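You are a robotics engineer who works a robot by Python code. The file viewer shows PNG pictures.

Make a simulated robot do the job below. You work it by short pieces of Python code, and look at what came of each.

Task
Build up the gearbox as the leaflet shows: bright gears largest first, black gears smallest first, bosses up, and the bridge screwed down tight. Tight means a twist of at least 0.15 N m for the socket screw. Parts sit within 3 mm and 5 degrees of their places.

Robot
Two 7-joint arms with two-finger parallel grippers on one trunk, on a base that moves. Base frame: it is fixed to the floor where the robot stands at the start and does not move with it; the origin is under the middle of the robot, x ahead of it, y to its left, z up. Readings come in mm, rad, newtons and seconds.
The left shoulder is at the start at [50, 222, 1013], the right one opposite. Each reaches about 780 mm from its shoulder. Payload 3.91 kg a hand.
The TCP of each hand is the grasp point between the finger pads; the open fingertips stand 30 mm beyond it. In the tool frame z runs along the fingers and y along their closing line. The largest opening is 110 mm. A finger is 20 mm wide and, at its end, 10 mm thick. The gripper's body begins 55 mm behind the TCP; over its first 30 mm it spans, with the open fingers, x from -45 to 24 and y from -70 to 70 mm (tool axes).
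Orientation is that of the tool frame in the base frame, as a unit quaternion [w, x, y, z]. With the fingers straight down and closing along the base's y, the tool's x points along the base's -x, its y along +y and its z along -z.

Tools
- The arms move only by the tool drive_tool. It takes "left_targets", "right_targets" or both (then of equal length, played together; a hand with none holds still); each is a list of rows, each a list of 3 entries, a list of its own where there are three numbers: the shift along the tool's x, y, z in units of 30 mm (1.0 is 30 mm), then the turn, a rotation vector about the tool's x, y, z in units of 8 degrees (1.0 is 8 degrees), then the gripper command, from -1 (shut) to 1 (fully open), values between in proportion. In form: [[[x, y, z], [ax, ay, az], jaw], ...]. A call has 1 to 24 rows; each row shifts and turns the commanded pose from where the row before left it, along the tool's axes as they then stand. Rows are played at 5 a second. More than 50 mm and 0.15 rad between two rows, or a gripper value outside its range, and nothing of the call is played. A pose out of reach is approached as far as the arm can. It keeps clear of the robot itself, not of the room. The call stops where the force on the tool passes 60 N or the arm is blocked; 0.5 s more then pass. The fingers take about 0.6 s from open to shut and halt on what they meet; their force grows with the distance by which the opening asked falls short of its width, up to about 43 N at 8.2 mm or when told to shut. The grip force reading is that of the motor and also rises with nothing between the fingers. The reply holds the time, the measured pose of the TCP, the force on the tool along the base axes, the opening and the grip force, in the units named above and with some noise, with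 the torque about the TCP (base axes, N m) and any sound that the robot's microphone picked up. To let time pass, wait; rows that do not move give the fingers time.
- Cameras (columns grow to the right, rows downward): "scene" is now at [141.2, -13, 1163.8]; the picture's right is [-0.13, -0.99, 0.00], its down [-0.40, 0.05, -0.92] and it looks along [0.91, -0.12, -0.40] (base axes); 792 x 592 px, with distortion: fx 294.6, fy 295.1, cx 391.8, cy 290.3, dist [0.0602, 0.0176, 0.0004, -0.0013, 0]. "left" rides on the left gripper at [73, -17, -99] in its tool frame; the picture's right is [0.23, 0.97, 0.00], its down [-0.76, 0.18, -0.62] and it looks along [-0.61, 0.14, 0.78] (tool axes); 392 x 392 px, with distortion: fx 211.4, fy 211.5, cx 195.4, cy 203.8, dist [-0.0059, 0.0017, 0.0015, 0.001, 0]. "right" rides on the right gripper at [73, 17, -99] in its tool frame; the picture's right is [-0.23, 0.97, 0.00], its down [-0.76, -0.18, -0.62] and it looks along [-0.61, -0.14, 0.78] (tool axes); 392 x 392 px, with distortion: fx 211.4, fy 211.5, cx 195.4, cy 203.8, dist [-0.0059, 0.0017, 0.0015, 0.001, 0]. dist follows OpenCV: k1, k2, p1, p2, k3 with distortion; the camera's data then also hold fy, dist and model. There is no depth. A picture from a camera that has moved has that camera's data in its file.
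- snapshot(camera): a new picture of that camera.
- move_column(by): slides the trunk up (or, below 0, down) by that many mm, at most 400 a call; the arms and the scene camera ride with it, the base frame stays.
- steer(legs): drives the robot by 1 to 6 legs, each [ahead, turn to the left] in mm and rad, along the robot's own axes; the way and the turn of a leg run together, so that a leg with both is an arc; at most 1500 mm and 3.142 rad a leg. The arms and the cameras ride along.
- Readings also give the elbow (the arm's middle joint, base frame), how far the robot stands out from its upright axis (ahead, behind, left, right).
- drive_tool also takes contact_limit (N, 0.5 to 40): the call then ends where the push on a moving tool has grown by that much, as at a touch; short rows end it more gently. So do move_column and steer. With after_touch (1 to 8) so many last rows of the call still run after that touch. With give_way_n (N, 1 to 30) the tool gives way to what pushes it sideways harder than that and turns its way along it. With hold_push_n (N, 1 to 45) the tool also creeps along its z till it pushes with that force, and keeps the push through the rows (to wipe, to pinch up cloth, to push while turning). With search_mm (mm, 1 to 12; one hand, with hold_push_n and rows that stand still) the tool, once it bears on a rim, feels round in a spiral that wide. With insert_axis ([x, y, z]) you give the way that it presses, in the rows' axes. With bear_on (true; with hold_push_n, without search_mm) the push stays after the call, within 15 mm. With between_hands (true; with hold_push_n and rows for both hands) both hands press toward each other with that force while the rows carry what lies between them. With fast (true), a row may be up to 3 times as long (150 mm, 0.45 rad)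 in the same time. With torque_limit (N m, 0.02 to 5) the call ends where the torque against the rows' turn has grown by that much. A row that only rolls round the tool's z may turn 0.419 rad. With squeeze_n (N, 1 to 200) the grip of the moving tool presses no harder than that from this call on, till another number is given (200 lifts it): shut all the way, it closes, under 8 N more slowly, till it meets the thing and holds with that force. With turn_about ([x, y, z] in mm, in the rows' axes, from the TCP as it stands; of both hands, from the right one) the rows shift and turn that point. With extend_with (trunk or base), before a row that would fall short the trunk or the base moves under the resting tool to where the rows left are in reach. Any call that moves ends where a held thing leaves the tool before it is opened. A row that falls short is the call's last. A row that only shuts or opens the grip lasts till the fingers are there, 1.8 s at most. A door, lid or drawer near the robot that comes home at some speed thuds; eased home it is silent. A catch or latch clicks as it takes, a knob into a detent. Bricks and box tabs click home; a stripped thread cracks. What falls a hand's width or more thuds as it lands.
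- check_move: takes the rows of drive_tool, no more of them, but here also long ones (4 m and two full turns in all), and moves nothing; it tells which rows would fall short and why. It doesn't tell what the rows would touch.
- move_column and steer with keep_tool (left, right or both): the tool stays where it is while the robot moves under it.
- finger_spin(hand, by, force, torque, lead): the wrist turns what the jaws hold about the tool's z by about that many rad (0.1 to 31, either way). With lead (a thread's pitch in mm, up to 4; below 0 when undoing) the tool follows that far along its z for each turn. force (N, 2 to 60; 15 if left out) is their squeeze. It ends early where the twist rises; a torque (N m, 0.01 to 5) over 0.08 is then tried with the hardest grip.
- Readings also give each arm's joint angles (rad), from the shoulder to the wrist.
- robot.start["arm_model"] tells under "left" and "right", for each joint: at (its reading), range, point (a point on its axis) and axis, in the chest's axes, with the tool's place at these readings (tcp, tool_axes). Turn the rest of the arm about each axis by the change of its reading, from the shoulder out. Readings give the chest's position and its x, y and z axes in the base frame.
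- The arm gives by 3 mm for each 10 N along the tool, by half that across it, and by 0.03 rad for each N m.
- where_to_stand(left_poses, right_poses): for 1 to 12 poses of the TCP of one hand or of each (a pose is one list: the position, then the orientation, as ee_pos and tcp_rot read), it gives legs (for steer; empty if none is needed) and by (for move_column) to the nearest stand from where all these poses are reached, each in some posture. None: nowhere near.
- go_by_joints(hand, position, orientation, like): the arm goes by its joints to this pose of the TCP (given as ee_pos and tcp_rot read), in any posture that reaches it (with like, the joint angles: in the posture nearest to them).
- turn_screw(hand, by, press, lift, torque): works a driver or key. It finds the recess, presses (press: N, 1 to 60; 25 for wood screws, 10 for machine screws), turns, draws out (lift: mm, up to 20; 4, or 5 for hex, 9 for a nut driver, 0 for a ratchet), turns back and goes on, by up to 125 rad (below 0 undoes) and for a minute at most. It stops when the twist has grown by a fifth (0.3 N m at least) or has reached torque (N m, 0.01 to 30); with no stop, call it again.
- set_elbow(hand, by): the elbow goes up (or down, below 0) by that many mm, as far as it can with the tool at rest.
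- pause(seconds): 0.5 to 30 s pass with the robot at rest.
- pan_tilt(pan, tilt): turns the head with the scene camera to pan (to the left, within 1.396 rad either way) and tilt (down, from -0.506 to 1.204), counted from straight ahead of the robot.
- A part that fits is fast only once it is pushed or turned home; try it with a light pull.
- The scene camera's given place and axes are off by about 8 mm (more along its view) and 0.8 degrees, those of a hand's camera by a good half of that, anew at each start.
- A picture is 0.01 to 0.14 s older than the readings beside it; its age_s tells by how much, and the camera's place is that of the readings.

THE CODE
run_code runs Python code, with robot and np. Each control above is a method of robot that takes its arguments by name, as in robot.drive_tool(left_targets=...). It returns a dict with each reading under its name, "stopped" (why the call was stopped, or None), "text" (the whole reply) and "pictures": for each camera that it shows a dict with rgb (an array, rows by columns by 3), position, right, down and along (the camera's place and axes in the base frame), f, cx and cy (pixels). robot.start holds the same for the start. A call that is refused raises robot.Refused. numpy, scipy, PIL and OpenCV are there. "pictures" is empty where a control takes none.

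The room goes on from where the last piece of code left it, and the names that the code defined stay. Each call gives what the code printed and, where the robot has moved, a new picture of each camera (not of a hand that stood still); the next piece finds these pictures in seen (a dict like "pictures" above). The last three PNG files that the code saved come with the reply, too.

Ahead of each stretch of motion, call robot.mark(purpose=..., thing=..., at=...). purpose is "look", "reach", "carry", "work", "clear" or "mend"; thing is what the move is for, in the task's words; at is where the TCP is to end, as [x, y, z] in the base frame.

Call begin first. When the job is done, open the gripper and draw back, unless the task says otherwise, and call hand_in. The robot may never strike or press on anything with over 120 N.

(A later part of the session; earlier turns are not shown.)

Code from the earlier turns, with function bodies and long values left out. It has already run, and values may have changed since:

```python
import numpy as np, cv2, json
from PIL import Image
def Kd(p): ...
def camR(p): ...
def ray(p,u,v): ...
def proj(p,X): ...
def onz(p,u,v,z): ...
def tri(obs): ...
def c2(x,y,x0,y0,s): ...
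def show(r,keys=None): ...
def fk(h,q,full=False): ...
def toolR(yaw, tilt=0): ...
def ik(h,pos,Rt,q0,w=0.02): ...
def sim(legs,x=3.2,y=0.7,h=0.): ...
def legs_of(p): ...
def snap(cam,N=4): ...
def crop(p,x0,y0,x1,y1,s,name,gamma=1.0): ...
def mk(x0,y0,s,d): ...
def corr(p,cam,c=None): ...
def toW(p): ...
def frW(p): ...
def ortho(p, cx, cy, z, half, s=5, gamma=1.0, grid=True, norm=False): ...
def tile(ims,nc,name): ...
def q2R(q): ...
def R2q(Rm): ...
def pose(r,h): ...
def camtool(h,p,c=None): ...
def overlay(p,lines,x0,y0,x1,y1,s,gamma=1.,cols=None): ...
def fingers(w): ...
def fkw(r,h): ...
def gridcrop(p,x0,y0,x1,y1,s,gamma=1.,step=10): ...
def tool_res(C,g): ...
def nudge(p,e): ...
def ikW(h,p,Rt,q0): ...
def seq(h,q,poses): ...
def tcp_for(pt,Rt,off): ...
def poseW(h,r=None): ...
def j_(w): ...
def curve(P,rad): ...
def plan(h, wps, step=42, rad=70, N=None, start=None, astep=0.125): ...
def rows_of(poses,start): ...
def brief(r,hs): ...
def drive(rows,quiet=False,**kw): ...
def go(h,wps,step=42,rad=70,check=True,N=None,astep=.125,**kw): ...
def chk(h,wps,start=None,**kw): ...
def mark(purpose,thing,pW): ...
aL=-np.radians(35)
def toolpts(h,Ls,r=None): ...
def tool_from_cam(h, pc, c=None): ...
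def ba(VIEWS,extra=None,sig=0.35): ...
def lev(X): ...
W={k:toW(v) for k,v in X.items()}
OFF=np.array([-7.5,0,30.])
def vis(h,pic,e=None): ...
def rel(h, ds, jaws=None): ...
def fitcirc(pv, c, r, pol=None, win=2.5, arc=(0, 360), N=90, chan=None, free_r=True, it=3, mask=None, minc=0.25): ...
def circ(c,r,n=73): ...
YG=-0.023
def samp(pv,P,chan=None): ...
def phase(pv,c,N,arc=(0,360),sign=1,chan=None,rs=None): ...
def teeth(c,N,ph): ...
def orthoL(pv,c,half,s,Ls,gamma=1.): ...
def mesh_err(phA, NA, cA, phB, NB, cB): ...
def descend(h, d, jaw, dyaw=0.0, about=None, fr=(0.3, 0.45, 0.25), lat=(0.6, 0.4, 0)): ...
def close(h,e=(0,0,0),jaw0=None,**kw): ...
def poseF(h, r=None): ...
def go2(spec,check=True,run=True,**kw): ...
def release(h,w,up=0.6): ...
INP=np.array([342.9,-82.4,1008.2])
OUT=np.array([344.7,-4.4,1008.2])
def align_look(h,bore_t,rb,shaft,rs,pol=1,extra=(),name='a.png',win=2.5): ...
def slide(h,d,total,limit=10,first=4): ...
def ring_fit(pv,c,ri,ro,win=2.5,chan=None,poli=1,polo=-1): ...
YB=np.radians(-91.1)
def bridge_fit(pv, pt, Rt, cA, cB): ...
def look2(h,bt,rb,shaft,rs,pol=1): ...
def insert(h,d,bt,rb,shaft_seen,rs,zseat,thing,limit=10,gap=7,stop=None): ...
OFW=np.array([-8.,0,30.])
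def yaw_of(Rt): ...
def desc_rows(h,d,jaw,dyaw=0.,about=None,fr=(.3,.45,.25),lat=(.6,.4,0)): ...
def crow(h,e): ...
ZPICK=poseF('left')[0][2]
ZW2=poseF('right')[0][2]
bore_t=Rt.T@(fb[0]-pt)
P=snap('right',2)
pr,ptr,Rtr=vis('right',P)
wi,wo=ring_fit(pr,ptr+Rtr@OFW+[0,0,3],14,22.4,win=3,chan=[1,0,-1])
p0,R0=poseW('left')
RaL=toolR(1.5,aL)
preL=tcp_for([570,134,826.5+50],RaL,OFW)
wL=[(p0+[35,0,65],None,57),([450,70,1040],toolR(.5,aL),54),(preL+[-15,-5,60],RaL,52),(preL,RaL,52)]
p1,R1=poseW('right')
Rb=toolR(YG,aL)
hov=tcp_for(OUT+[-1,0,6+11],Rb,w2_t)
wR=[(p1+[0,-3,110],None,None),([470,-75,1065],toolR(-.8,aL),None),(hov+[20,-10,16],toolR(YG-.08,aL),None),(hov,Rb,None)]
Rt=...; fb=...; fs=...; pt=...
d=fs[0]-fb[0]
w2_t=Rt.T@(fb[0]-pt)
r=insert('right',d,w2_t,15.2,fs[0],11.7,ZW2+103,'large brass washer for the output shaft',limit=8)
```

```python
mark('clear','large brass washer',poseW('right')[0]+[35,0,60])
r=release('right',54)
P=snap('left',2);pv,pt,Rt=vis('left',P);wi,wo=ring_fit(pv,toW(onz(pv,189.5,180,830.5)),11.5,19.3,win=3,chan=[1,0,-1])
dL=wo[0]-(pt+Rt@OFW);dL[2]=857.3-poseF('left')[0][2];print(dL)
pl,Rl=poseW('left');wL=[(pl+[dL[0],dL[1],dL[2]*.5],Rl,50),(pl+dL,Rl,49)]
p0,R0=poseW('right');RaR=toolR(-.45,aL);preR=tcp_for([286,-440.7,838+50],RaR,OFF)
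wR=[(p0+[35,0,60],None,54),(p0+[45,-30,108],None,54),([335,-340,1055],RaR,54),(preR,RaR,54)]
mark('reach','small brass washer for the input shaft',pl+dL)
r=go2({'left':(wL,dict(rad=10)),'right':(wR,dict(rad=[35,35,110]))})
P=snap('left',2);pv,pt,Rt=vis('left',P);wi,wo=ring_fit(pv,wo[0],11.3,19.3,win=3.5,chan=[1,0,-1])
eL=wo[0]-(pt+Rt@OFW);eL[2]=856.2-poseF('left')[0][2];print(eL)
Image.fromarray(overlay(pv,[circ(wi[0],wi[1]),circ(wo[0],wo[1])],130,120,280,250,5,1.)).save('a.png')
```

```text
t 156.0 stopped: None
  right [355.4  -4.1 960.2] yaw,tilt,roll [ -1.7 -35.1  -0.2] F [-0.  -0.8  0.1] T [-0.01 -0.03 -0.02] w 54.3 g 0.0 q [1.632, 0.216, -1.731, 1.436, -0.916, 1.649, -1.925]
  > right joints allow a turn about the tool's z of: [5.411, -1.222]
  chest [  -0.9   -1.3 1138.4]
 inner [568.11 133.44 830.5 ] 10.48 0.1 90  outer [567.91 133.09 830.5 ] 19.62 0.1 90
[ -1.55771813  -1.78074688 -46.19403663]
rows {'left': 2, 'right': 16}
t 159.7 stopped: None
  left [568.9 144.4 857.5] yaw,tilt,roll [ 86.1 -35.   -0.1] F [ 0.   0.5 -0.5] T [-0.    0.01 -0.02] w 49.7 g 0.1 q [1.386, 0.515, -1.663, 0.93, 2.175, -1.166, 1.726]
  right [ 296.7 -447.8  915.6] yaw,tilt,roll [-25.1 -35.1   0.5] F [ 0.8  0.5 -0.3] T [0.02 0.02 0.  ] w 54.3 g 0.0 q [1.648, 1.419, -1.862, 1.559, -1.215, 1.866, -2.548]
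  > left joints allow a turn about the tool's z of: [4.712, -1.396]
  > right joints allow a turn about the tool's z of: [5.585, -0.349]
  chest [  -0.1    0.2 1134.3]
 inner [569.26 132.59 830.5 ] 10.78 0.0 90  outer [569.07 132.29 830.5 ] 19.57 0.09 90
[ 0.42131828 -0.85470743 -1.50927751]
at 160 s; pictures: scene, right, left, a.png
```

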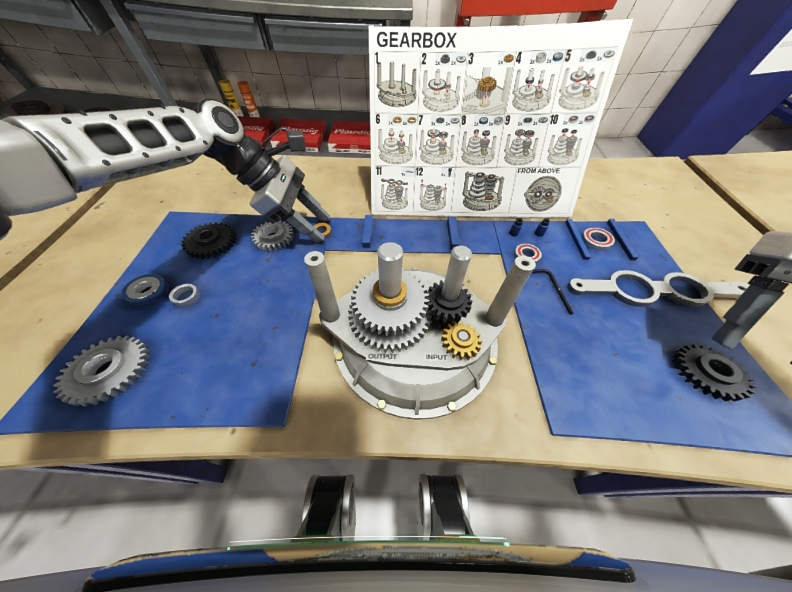

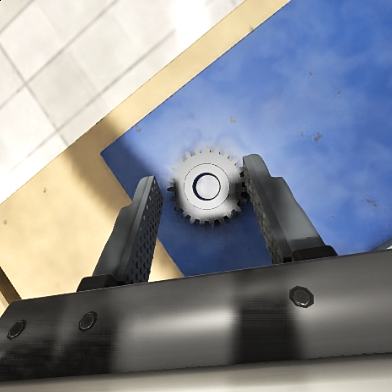

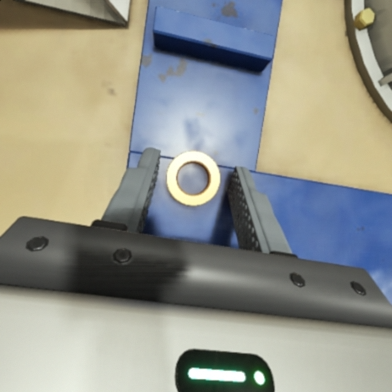

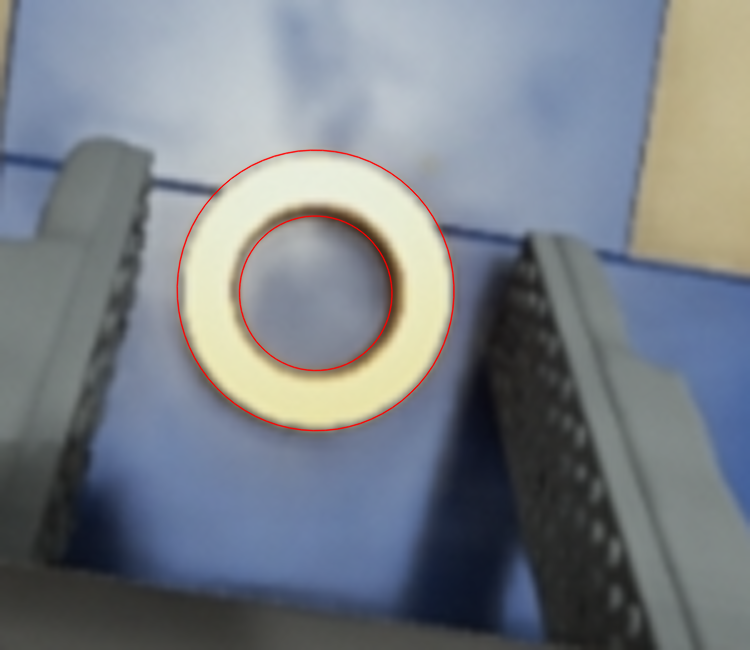

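```python
r=close('left',eL*.9);ZPICK=poseF('left')[0][2]
P=snap('left',2);pv,pt,Rt=vis('left',P);wi,wo=ring_fit(pv,wo[0],11,19.5,chan=[1,0,-1]);bore_t=Rt.T@(wo[0]-pt);print(bore_t,ZPICK)
assert 35<r['left_gripper_width']<41
Rb=toolR(YG,aL);hov=tcp_for(INP+[-2,-1,6+11],Rb,bore_t);p0,R0=poseW('left')
mark('carry','small brass washer for the input shaft',hov)
r=go('left',[(p0+[-5,-3,100],None,None),([460,50,1068],toolR(.75,aL),None),(hov+[20,20,16],toolR(YG+.08,aL),None),(hov,Rb,None)],step=42,rad=[50,60,20],astep=.135)
if r: pv,pt,Rt,fb,fs,fo,fL,fR=align_look('left',bore_t,12,INP,8.7)
```

```text
t 160.7 stopped: None
  left [569.8 144.3 855. ] yaw,tilt,roll [ 86.2 -34.9  -0.2] F [ 0.4  0.  -0.3] T [-0.02  0.02  0.01] w 36.5 g 43.2 q [1.382, 0.508, -1.662, 0.918, 2.175, -1.168, 1.721]
  > left joints allow a turn about the tool's z of: [4.712, -1.396]
  chest [  -0.     0.1 1134.3]
 inner [570.5  132.96 830.5 ] 10.78 0.01 90  outer [570.31 132.68 830.5 ] 19.55 0.1 90
[-4.76989572  0.01345698 26.2368562 ] 855.4535028655648
t 164.3 stopped: None
  left [ 354.4  -84.2 1049.4] yaw,tilt,roll [ -1.1 -35.   -0. ] F [-0.3  0.5 -0.8] T [-0.01 -0.05  0.01] w 36.5 g 42.7 q [1.723, -0.096, -1.552, 1.096, 2.286, -1.852, 1.286]
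  > left joints allow a turn about the tool's z of: [4.363, -1.92]
  chest [  -0.1   -0.  1136.3]
tcp [ 353.   -84.3 1049.9] [ 354.8  -84.2 1049.1]
bore ([341.99, -83.96, 1025.67], 12.18, 0.09, 76)
shaft ([339.87, -83.1, 1008.2], 8.72, 0.05, 90)
other ([341.71, -4.96, 1008.2], 11.59, 0.11, 71)
posts ([343.76, 81.5, 991.2], 11.29, 0.1, 90) ([338.24, -156.18, 991.2], 10.8, 0.09, 90)
at 164 s; pictures: scene, left, a.png
```

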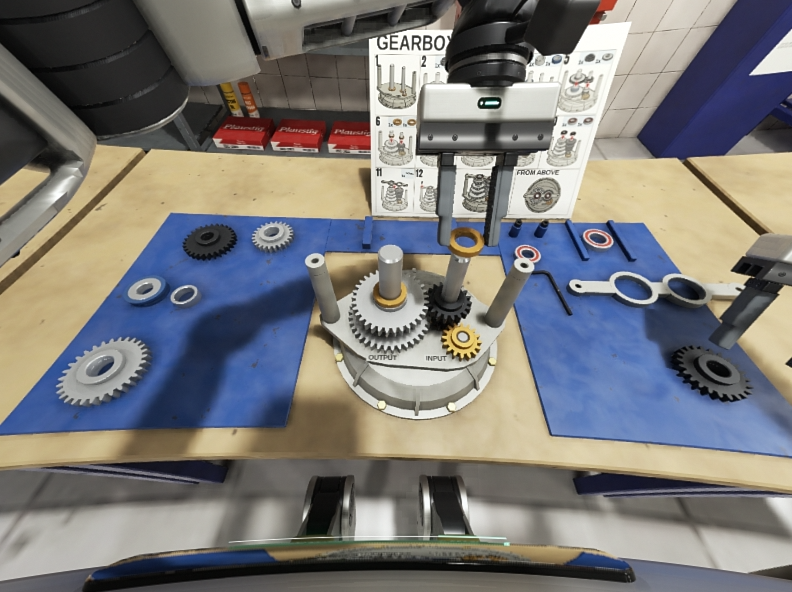

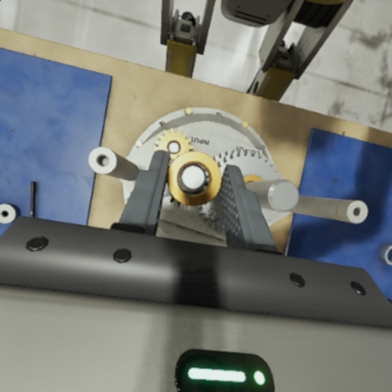

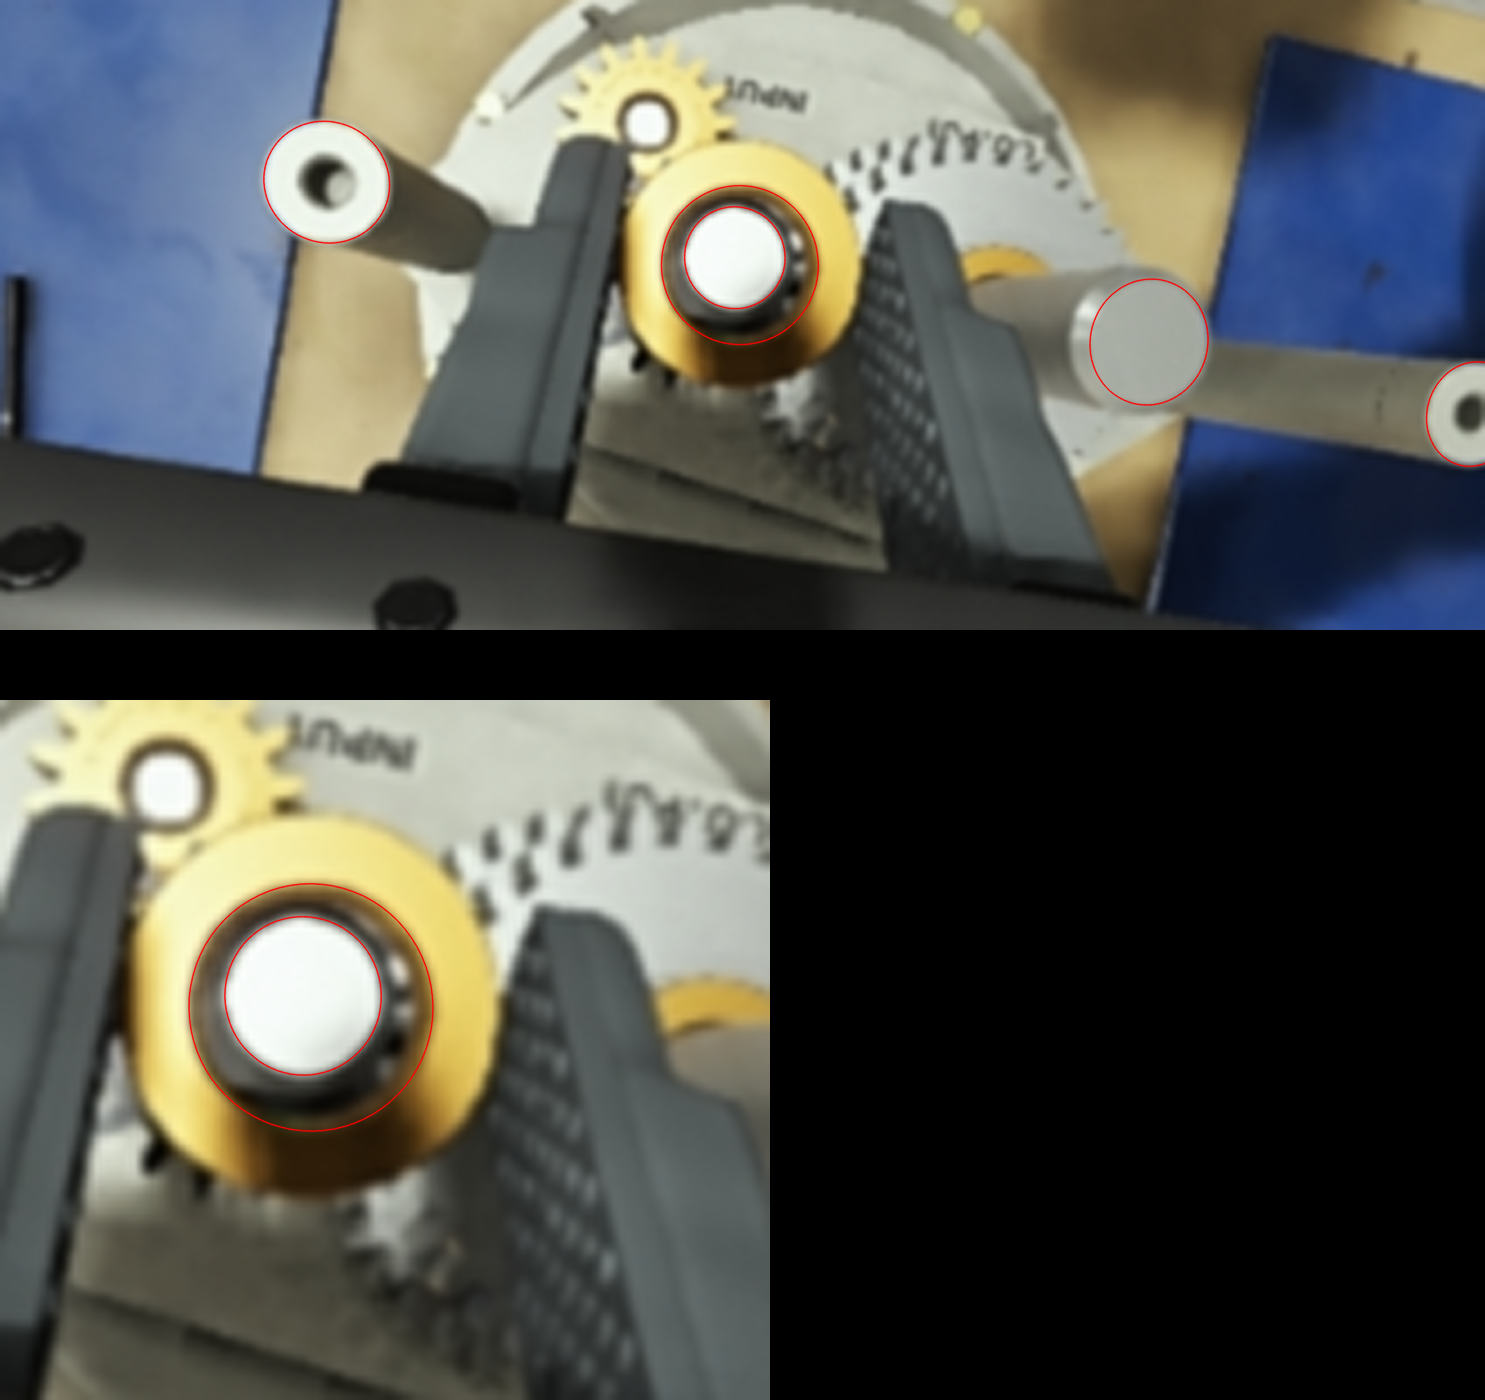

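```python
d=fs[0]-fb[0];bore_t=Rt.T@(fb[0]-pt)
r=insert('left',d,bore_t,12.2,fs[0],8.7,ZPICK+103,'small brass washer for the input shaft',limit=8)
print('rise over pick',poseF('left')[0][2]-ZPICK)
crop(snap('scene',2),330,250,500,370,6,'a.png',.8)
```

```text
bore [ 338.76  -83.9  1018.59] 12.13 0.09 shaft [ 340.23  -83.8  1008.2 ] 8.67 0.1
left over [1.47 0.1  0.  ] True
t 169.7 stopped: stopped in row 19 (left hand): the force on the tool changed by as much as was asked; the commanded pose now lies on the row's line, as far along as the tool got
  left [352.4 -83.9 957.7] yaw,tilt,roll [ -1.5 -34.9   0.1] F [-0.1 -0.   0. ] T [-0.01 -0.   -0.01] w 36.5 g 42.5 q [1.555, -0.084, -1.628, 1.141, 2.15, -1.733, 1.229]
  > left joints allow a turn about the tool's z of: [4.189, -2.094]
  > stopped in row 19 (left hand): the force on the tool changed by as much as was asked; the commanded pose now lies on the row's line, as far along as the tool got
  chest [  -0.1   -0.1 1136.2]
z [352.3 -83.7 957.9]
rise over pick 102.49237394821898
at 170 s; pictures: scene, left, a.png
```

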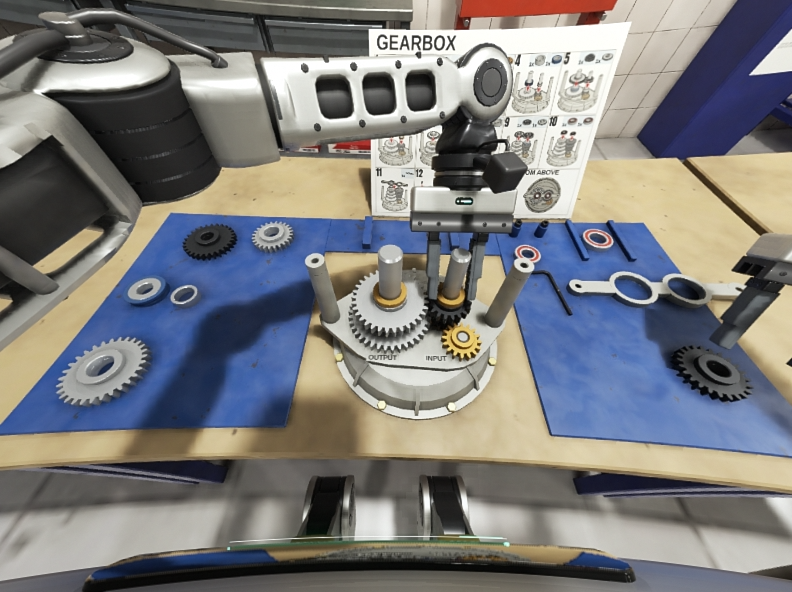

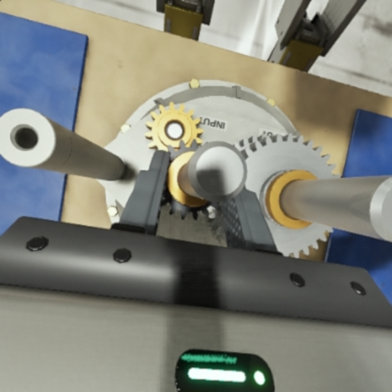

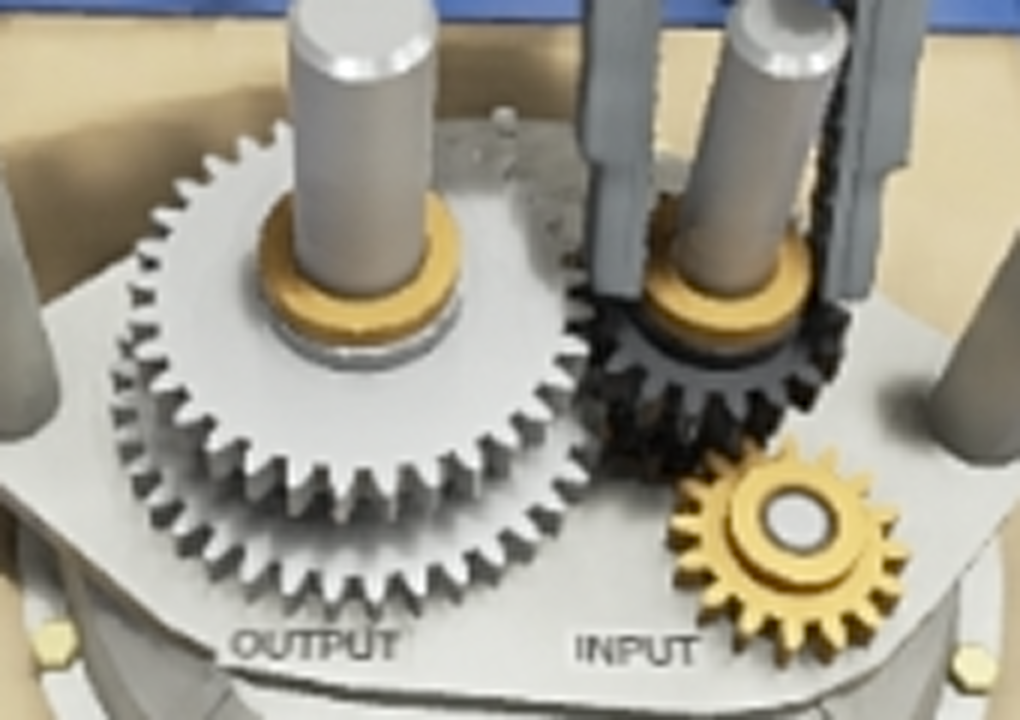

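```python
mark('clear','small brass washer',poseW('left')[0]+[35,0,60])
r=release('left',49)
P=snap('right',2);pv,pt,Rt=vis('right',P);fi,fo=ring_fit(pv,toW(onz(pv,206,186,843)),12.2,19.6,win=3,polo=None)
dR=fi[0]-(pt+Rt@OFF);dR[2]=867.8-poseF('right')[0][2];print(dR)
pr,Rr=poseW('right');wR=[(pr+[dR[0],dR[1],dR[2]*.5],Rr,53),(pr+dR,Rr,52)]
p0,R0=poseW('left');RaL=toolR(.35,aL);preL=tcp_for([285,378.5,838+50],RaL,OFF)
wL=[(p0+[35,0,60],None,50),(p0+[45,35,110],None,52),([335,260,1060],RaL,58),(preL,RaL,60)]
mark('reach','third black gear',pr+dR)
r=go2({'left':(wL,dict(rad=[35,35,120])),'right':(wR,dict(rad=10))})
P=snap('right',2);pv,pt,Rt=vis('right',P);fi,fo=ring_fit(pv,fi[0],12.2,19.6,win=3.5,polo=None)
eR=fi[0]-(pt+Rt@OFF);eR[2]=867.0-poseF('right')[0][2];print(eR)
Image.fromarray(overlay(pv,[circ(fi[0],fi[1]),circ(fo[0],fo[1])],130,120,280,250,5,1.)).save('a.png')
```

```text
t 170.6 stopped: None
  left [353.2 -83.5 958.7] yaw,tilt,roll [ -1.5 -34.9   0.1] F [-1.1  0.6 -0.5] T [ 0.02 -0.   -0.01] w 48.8 g 0.1 q [1.553, -0.084, -1.628, 1.136, 2.149, -1.735, 1.225]
  > left joints allow a turn about the tool's z of: [4.189, -2.094]
  chest [  -0.1   -0.1 1136.3]
 inner [ 286.3  -442.21  843.  ] 12.25 0.09 90  outer [ 286.27 -442.22  843.  ] 19.46 0.13 80
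[ -2.5547188    0.37512633 -47.93951395]
rows {'left': 16, 'right': 2}
t 174.5 stopped: None
  left [291.9 382.7 913.9] yaw,tilt,roll [ 20.4 -35.4  -0.2] F [ 1.1 -0.1  0.5] T [ 0.02 -0.    0.01] w 59.8 g 0.0 q [1.445, 1.379, -1.649, 1.761, 1.929, -1.831, 0.761]
  right [ 295.4 -446.7  868.3] yaw,tilt,roll [-25.4 -35.3   0.1] F [1.2 0.2 0. ] T [0.02 0.03 0.  ] w 52.2 g 0.0 q [1.539, 1.375, -1.913, 1.511, -1.227, 1.719, -2.602]
  > left joints allow a turn about the tool's z of: [3.665, -2.269]
  > right joints allow a turn about the tool's z of: [5.585, -0.349]
  chest [   0.5    0.3 1138.1]
 inner [ 286.22 -441.15  843.  ] 12.32 0.09 90  outer [ 286.34 -441.07  843.  ] 19.62 0.14 81
[-0.62646542  0.30459261 -1.53447716]
at 175 s; pictures: scene, right, left, a.png
```

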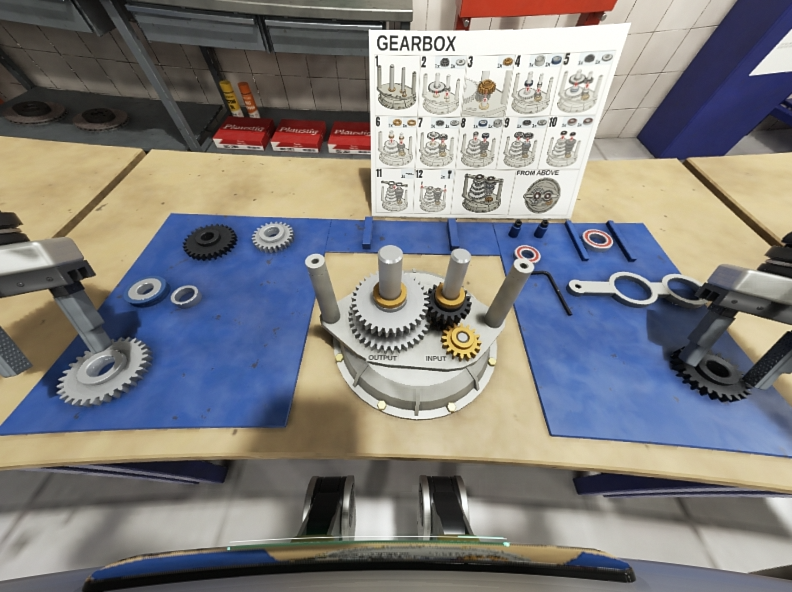

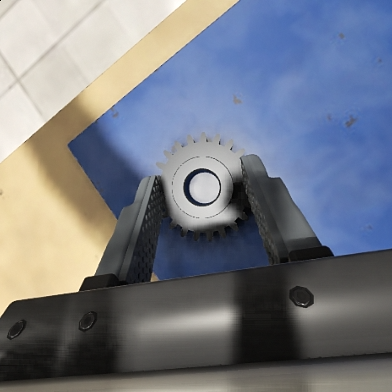

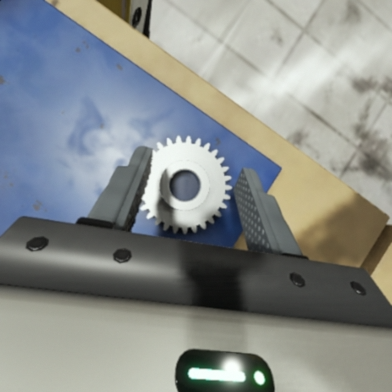

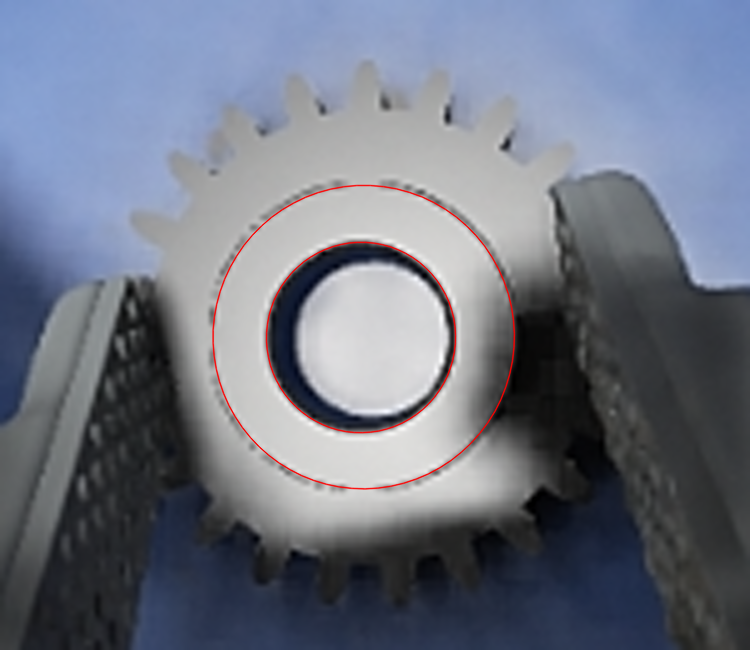

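```python
r=close('right',eR*.9);ZPICK=poseF('right')[0][2]
P=snap('right',2);pv,pt,Rt=vis('right',P);fi,fo=ring_fit(pv,fi[0],12.3,19.6,polo=None);bore_t=Rt.T@(fi[0]-pt);print(bore_t,ZPICK)
assert 36<r['right_gripper_width']<42
Rb=toolR(YG,aL);hov=tcp_for(INP+[-1.5,-.5,20+10],Rb,bore_t);p0,R0=poseW('right')
mark('carry','third black gear',hov)
r=go('right',[(p0+[0,5,90],None,None),([325,-290,1088],toolR(-.15,aL),None),(hov+[0,-30,20],Rb,None),(hov,Rb,None)],step=42,rad=[60,80,25])
if r: pv,pt,Rt,fb,fs,fo,fL,fR=align_look('right',bore_t,12.3,INP,8.7)
```

```text
t 175.7 stopped: None
  right [ 294.8 -446.8  866.9] yaw,tilt,roll [-25.5 -35.1   0. ] F [0.6 0.6 3.7] T [-0.17  0.07  0.  ] w 39.1 g 42.8 q [1.538, 1.375, -1.913, 1.518, -1.23, 1.717, -2.595]
  > right joints allow a turn about the tool's z of: [5.585, -0.349]
  chest [   0.5    0.5 1138.1]
 inner [ 286.44 -440.38  843.  ] 12.38 0.01 90  outer [ 286.48 -440.44  843.  ] 19.83 0.19 87
[-5.45062589 -0.11124481 26.87780887] 867.6724729000279
t 178.7 stopped: None
  right [ 351.4  -83.7 1065.5] yaw,tilt,roll [ -1.3 -34.8   0.2] F [ 0.2  0.3 -4. ] T [-0.01 -0.03 -0.01] w 39.0 g 43.0 q [1.97, 0.44, -1.855, 1.59, -0.665, 1.737, -2.023]
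  > right joints allow a turn about the tool's z of: [5.411, -1.222]
  chest [   0.4    0.1 1142.3]
tcp [ 352.2  -83.9 1066.1] [ 351.5  -83.8 1065.4]
bore ([341.44, -83.64, 1040.89], 12.37, 0.01, 90)
shaft ([342.85, -82.53, 1008.2], 8.96, 0.17, 90)
other ([344.59, -4.4, 1008.2], 11.55, 0.08, 88)
posts ([349.12, 82.06, 991.2], 11.75, 0.4, 47) ([341.15, -156.18, 991.2], 11.03, 0.1, 64)
at 179 s; pictures: scene, right, a.png
```

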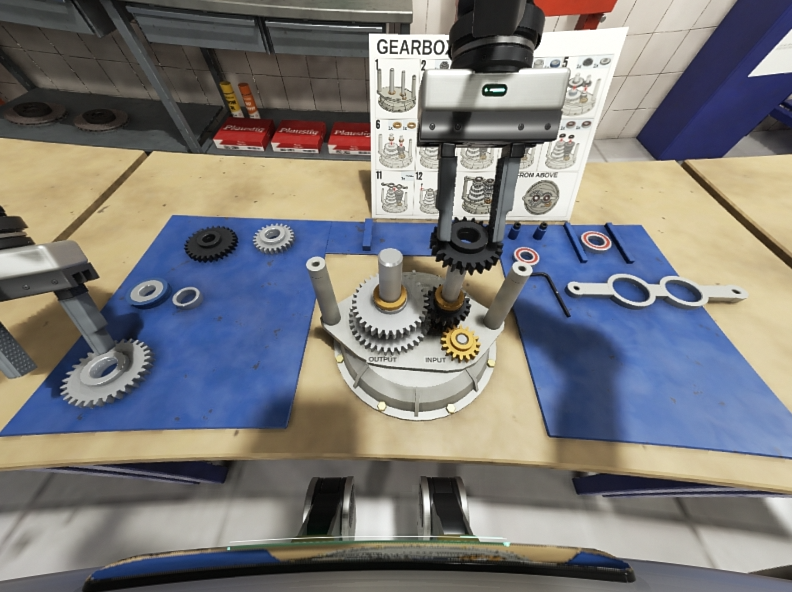

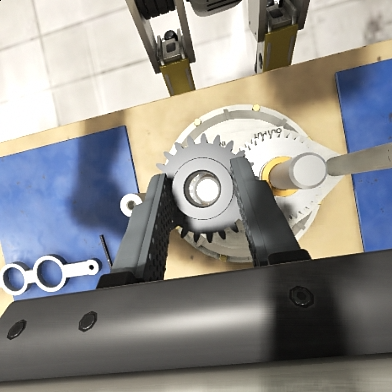

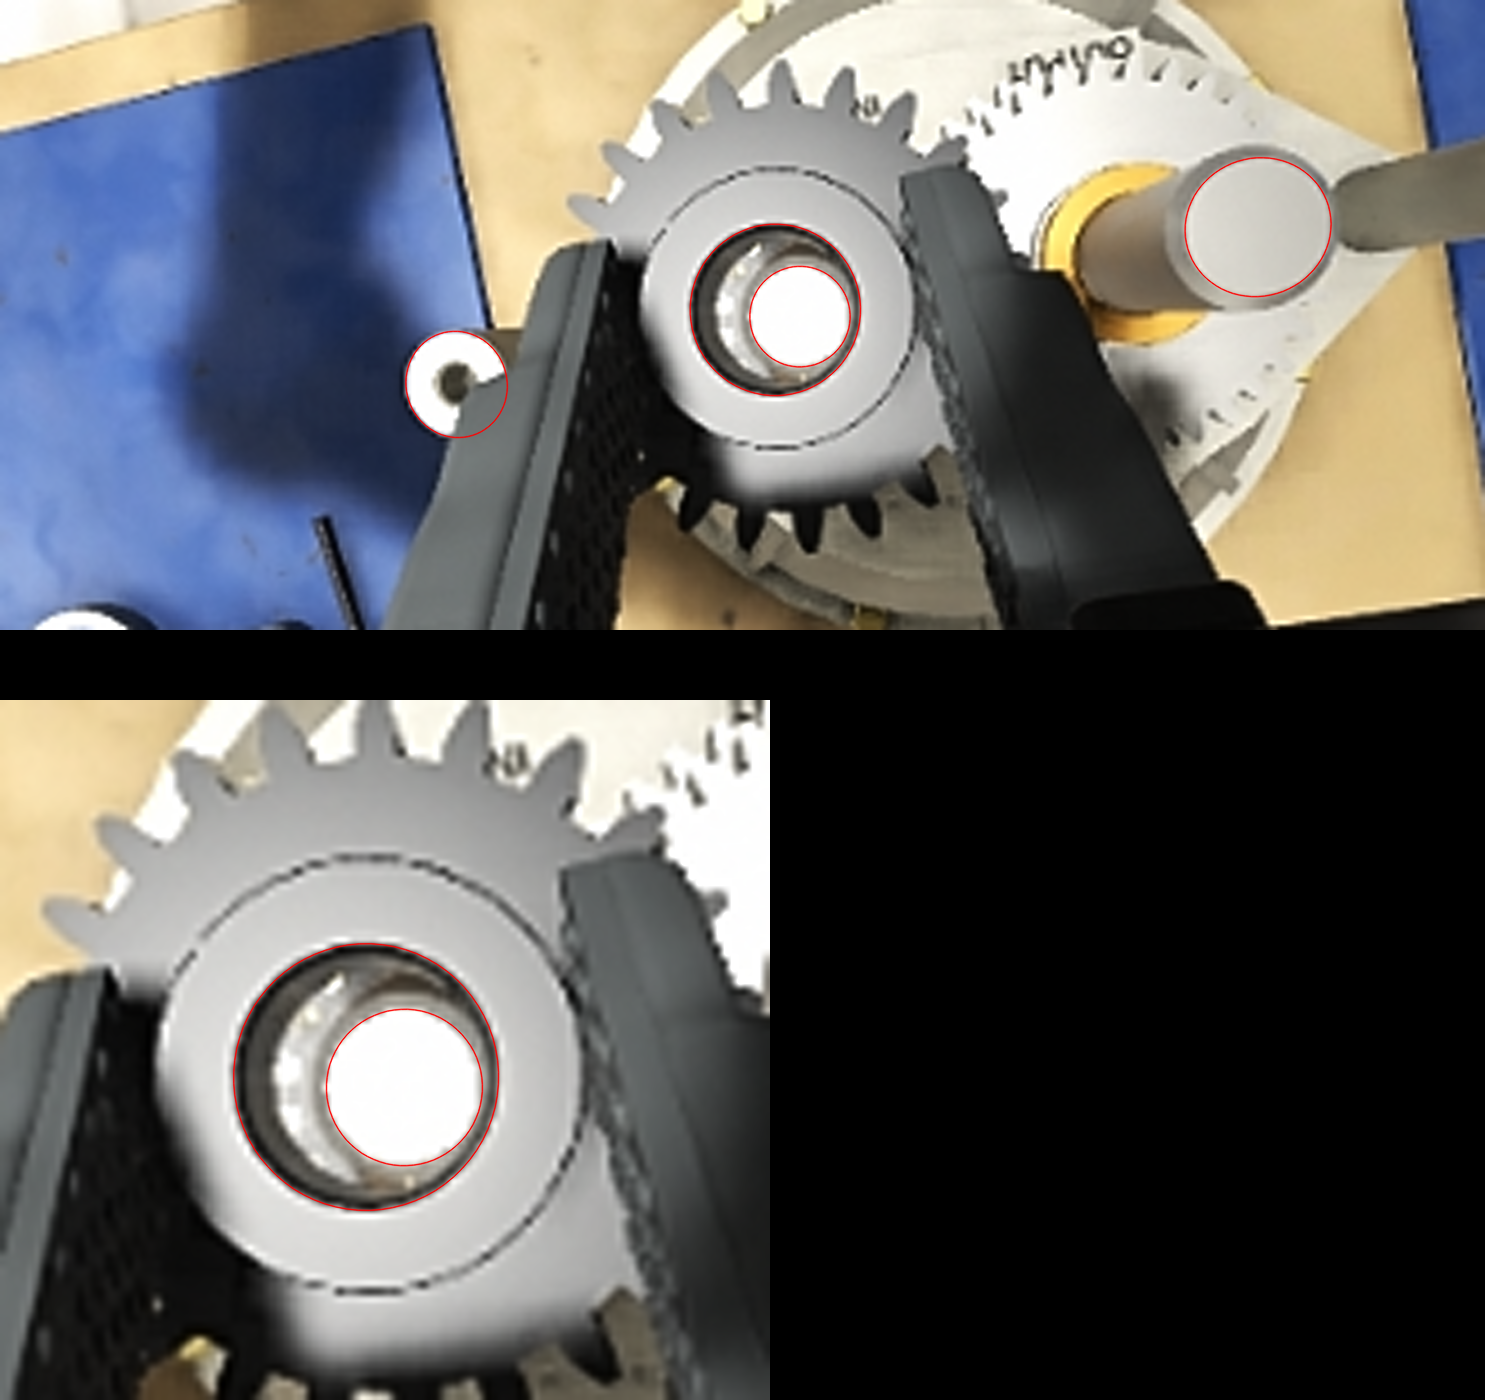

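```python
d=fs[0]-fb[0];bore_t=Rt.T@(fb[0]-pt)
r=insert('right',d,bore_t,12.3,fs[0],8.8,ZPICK+108.5,'third black gear',limit=11)
print('rise over pick',poseF('right')[0][2]-ZPICK)
```

```text
t 183.2 stopped: stopped in row 20 (right hand): the force on the tool changed by as much as was asked; the commanded pose now lies on the row's line, as far along as the tool got
  right [352.  -84.  978.8] yaw,tilt,roll [ -1.4 -35.1  -0.3] F [-1.5 -3.6 -2.9] T [-0.07  0.05  0.  ] w 39.1 g 42.7 q [1.819, 0.422, -1.93, 1.611, -0.799, 1.597, -2.066]
  > right joints allow a turn about the tool's z of: [5.411, -1.047]
  > stopped in row 20 (right hand): the force on the tool changed by as much as was asked; the commanded pose now lies on the row's line, as far along as the tool got
  chest [   0.    -1.2 1142.3]
z [352.4 -83.8 979.1]
rise over pick 111.38806453967709
at 183 s; pictures: scene, right
```

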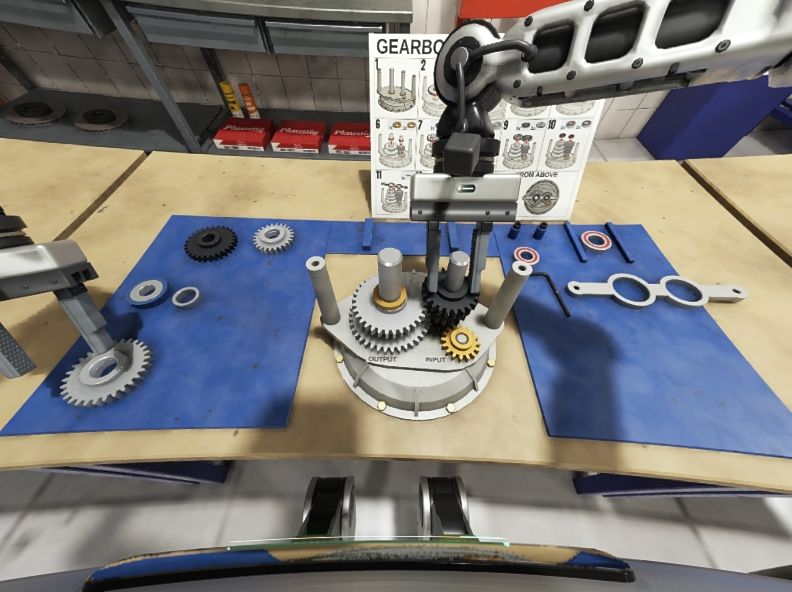

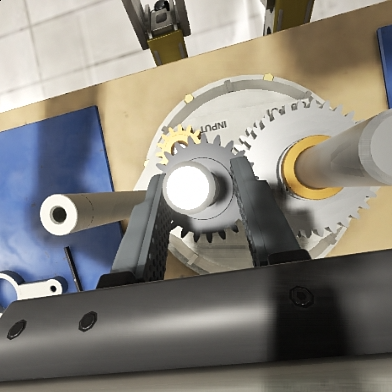

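```python
mark('clear','third black gear',poseW('right')[0]+[30,0,50])
r=release('right',50)
p0,R0=poseW('right');RaR=toolR(YB);preR=np.array([546,-406,912.])
wR=[(p0+[30,-2,52],None,50),(p0+[55,-45,85],None,54),([500,-340,1010],toolR(-1.3,-.12),62),(preR,RaR,64)]
mark('reach','large bearing',preR)
r=go('right',wR,rad=[30,35,90],astep=.135)
L27=snap('left');sc27=snap('scene');pv,pt,Rt=vis('left',L27);s27=corr(sc27,'scene')
print('posts',fitcirc(s27,W['postL'],4,1)[0],fitcirc(s27,W['postR'],4,1)[0])
fi,fo=ring_fit(pv,toW(onz(pv,184,185,843)),14.8,23,win=3,polo=None)
cF=fi[0]-[0,0,7.5];phB=phase(pv,cF,29);print(phB,phase(pv,cF,28),phase(pv,cF,30))
c3=np.array([342.8,-82.1,885+62.]);phA=phase(s27,c3,23,(120,240));print(phA,phase(s27,c3,23,[(-100,-30),(30,80)],-1))
tile([orthoL(pv,cF,55,6.8,teeth(cF,29,phB[0]),1.5),orthoL(s27,c3,45,8.3,teeth(c3,23,phA[0]),.5)],2,'a.png')
```

```text
t 184.6 stopped: None
  right [352.  -82.8 980.8] yaw,tilt,roll [ -1.  -34.6   0.4] F [ 0.6 -0.1 -0.1] T [0.   0.   0.02] w 50.3 g 0.0 q [1.822, 0.429, -1.923, 1.621, -0.803, 1.588, -2.065]
  > right joints allow a turn about the tool's z of: [5.411, -1.047]
  chest [   0.1   -0.8 1142.4]
t 188.6 stopped: None
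  right [ 543.3 -405.7  911.5] yaw,tilt,roll [-91.3   0.3  -0.2] F [-0.3  0.6  0. ] T [0.   0.   0.04] w 63.6 g 0.0 q [1.805, 0.801, -2.162, 1.037, -1.21, 1.306, -1.41]
  > right joints allow a turn about the tool's z of: [4.363, -1.571]
  chest [  -0.7    0.4 1130.8]
posts [347.08291231  81.53075036 989.40214764] [ 341.04976807 -155.24854674  989.21636292]
 inner [285.56 377.6  843.  ] 14.43 0.18 90  outer [285.83 377.27 843.  ] 22.65 0.11 69
(6.771591555833083, 0.8235255837943071) (2.665269890487963, 0.2936917661996228) (11.079806917981022, 0.20080751519542298)
(10.370865305712817, 0.9699107574036194) (11.485115146664572, 0.5379255930612395)
at 189 s; pictures: scene, right, a.png
```

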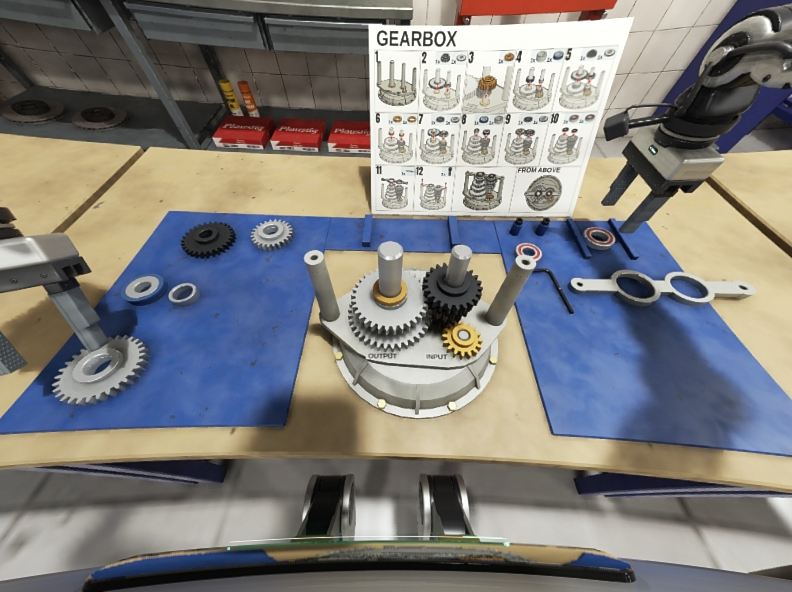

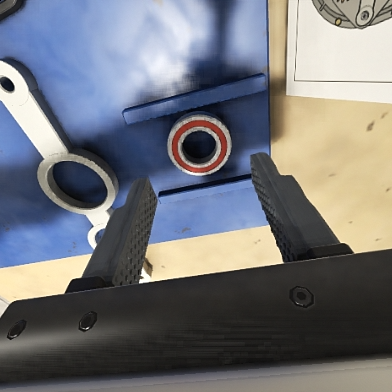

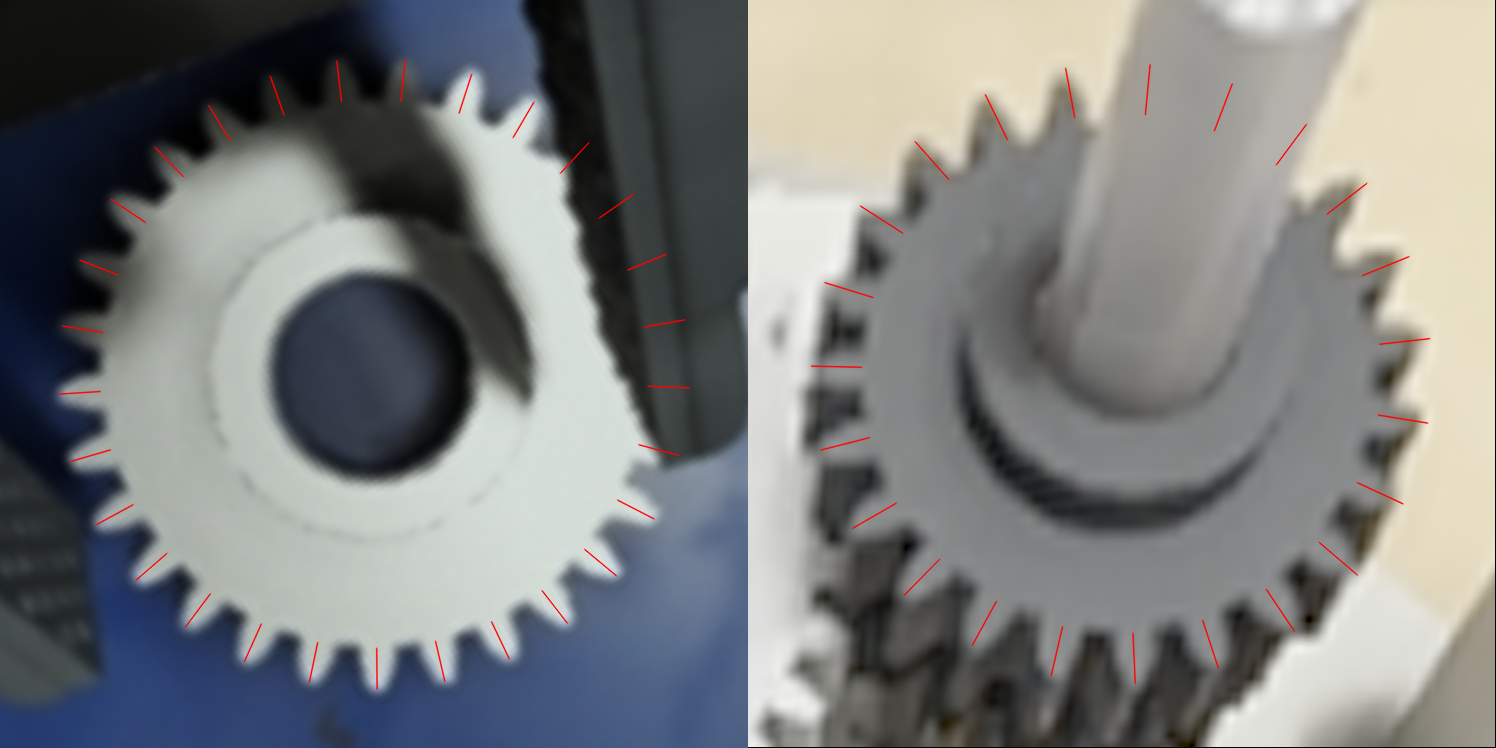

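```python
phA=10.7
need=mesh_err(phA,23,INP,phB[0]+np.degrees(YG-yaw_of(Rt)),29,OUT);print('need',need)
dL=fi[0]-(pt+Rt@OFF);dL[2]=868-poseF('left')[0][2];print(dL)
mark('reach','third bright gear',pt+dL)
r=drive({'left':desc_rows('left',dL,58,np.radians(-need),OFF)})
P=snap('left',2);pv,pt,Rt=vis('left',P);fi,fo=ring_fit(pv,fi[0],14.6,22.6,win=4,polo=None)
eL=fi[0]-(pt+Rt@OFF);eL[2]=867.0-poseF('left')[0][2];print(eL)
assert np.linalg.norm(eL)<4.5 and fi[2]<.3 and fi[3]>70 and abs(fi[1]-14.6)<.6
r=close('left',eL*.85);ZPICK=poseF('left')[0][2]
P=snap('left',2);pv,pt,Rt=vis('left',P);fi,fo=ring_fit(pv,fi[0],14.6,22.6,polo=None);bore_t=Rt.T@(fi[0]-pt)
phB=phase(pv,fi[0]-[0,0,7.5],29,(140,260));print(bore_t,ZPICK,phB)
assert 42<r['left_gripper_width']<48
need=mesh_err(phA,23,INP,phB[0]+np.degrees(YG-yaw_of(Rt)),29,OUT);print('need',need)
Rb=toolR(YG+np.radians(need),aL);hov=tcp_for(OUT+[-1.5,0,20+12],Rb,bore_t);p0,R0=poseW('left')
mark('carry','third bright gear',hov)
r=go('left',[(p0+[0,-5,95],None,None),([325,220,1092],toolR(.15,aL),None),(hov+[0,30,20],Rb,None),(hov,Rb,None)],step=38,rad=[60,80,25])
if r: pv,pt,Rt,fb,fs,fo,fL,fR=align_look('left',bore_t,14.7,OUT,11.6)
```

```text
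need 4.079563559997057
[  4.74824024  -0.20966714 -46.00725084]
t 189.6 stopped: None
  left [294.4 383.3 869.3] yaw,tilt,roll [ 16.4 -35.4  -0.2] F [ 0.2 -0.5 -1.6] T [-0.01  0.02 -0.02] w 57.9 g 0.0 q [1.333, 1.318, -1.651, 1.709, 1.855, -1.758, 0.672]
  > left joints allow a turn about the tool's z of: [3.665, -2.269]
  chest [  -0.4    0.2 1134.1]
 inner [285.71 378.58 843.  ] 14.52 0.19 90  outer [285.93 378.64 843.  ] 22.72 0.11 52
[ 1.42645781 -1.59344023 -2.16488308]
t 190.5 stopped: None
  left [296.3 381.3 869.2] yaw,tilt,roll [ 16.1 -35.4  -0.5] F [-1.  -0.1  5.6] T [-0.01  0.04  0.01] w 44.2 g 43.3 q [1.332, 1.307, -1.649, 1.702, 1.857, -1.758, 0.672]
  > left joints allow a turn about the tool's z of: [3.665, -2.269]
  chest [  -0.8   -0.1 1134.2]
 inner [284.77 377.02 843.  ] 14.49 0.11 90  outer [284.84 377.33 843.  ] 22.89 0.22 58
[-5.39054768 -0.16618772 28.36868996] 869.1095576781885 (9.008051227275942, 0.9682615818059435)
need -2.4575209271821037
t 194.0 stopped: None
  left [ 357.    -7.1 1065.2] yaw,tilt,roll [ -3.6 -34.9   0.4] F [-0.   0.6 -5.5] T [ 0.   -0.03 -0.01] w 44.2 g 43.3 q [1.799, 0.14, -1.593, 1.326, 2.356, -1.88, 1.234]
  > left joints allow a turn about the tool's z of: [4.363, -2.094]
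  chest [  -0.9    0.3 1130.9]
tcp [ 355.    -8.5 1065. ] [ 356.2   -6.9 1064.8]
bore ([343.26, -7.2, 1038.57], 15.18, 0.1, 74)
shaft ([342.2, -6.76, 1008.2], 11.7, 0.09, 90)
other ([340.37, -84.63, 1008.2], 8.67, 0.11, 90)
posts ([344.35, 79.63, 991.2], 11.03, 0.09, 90) ([338.66, -157.84, 991.2], 10.9, 0.1, 68)
at 194 s; pictures: scene, left, a.png
```

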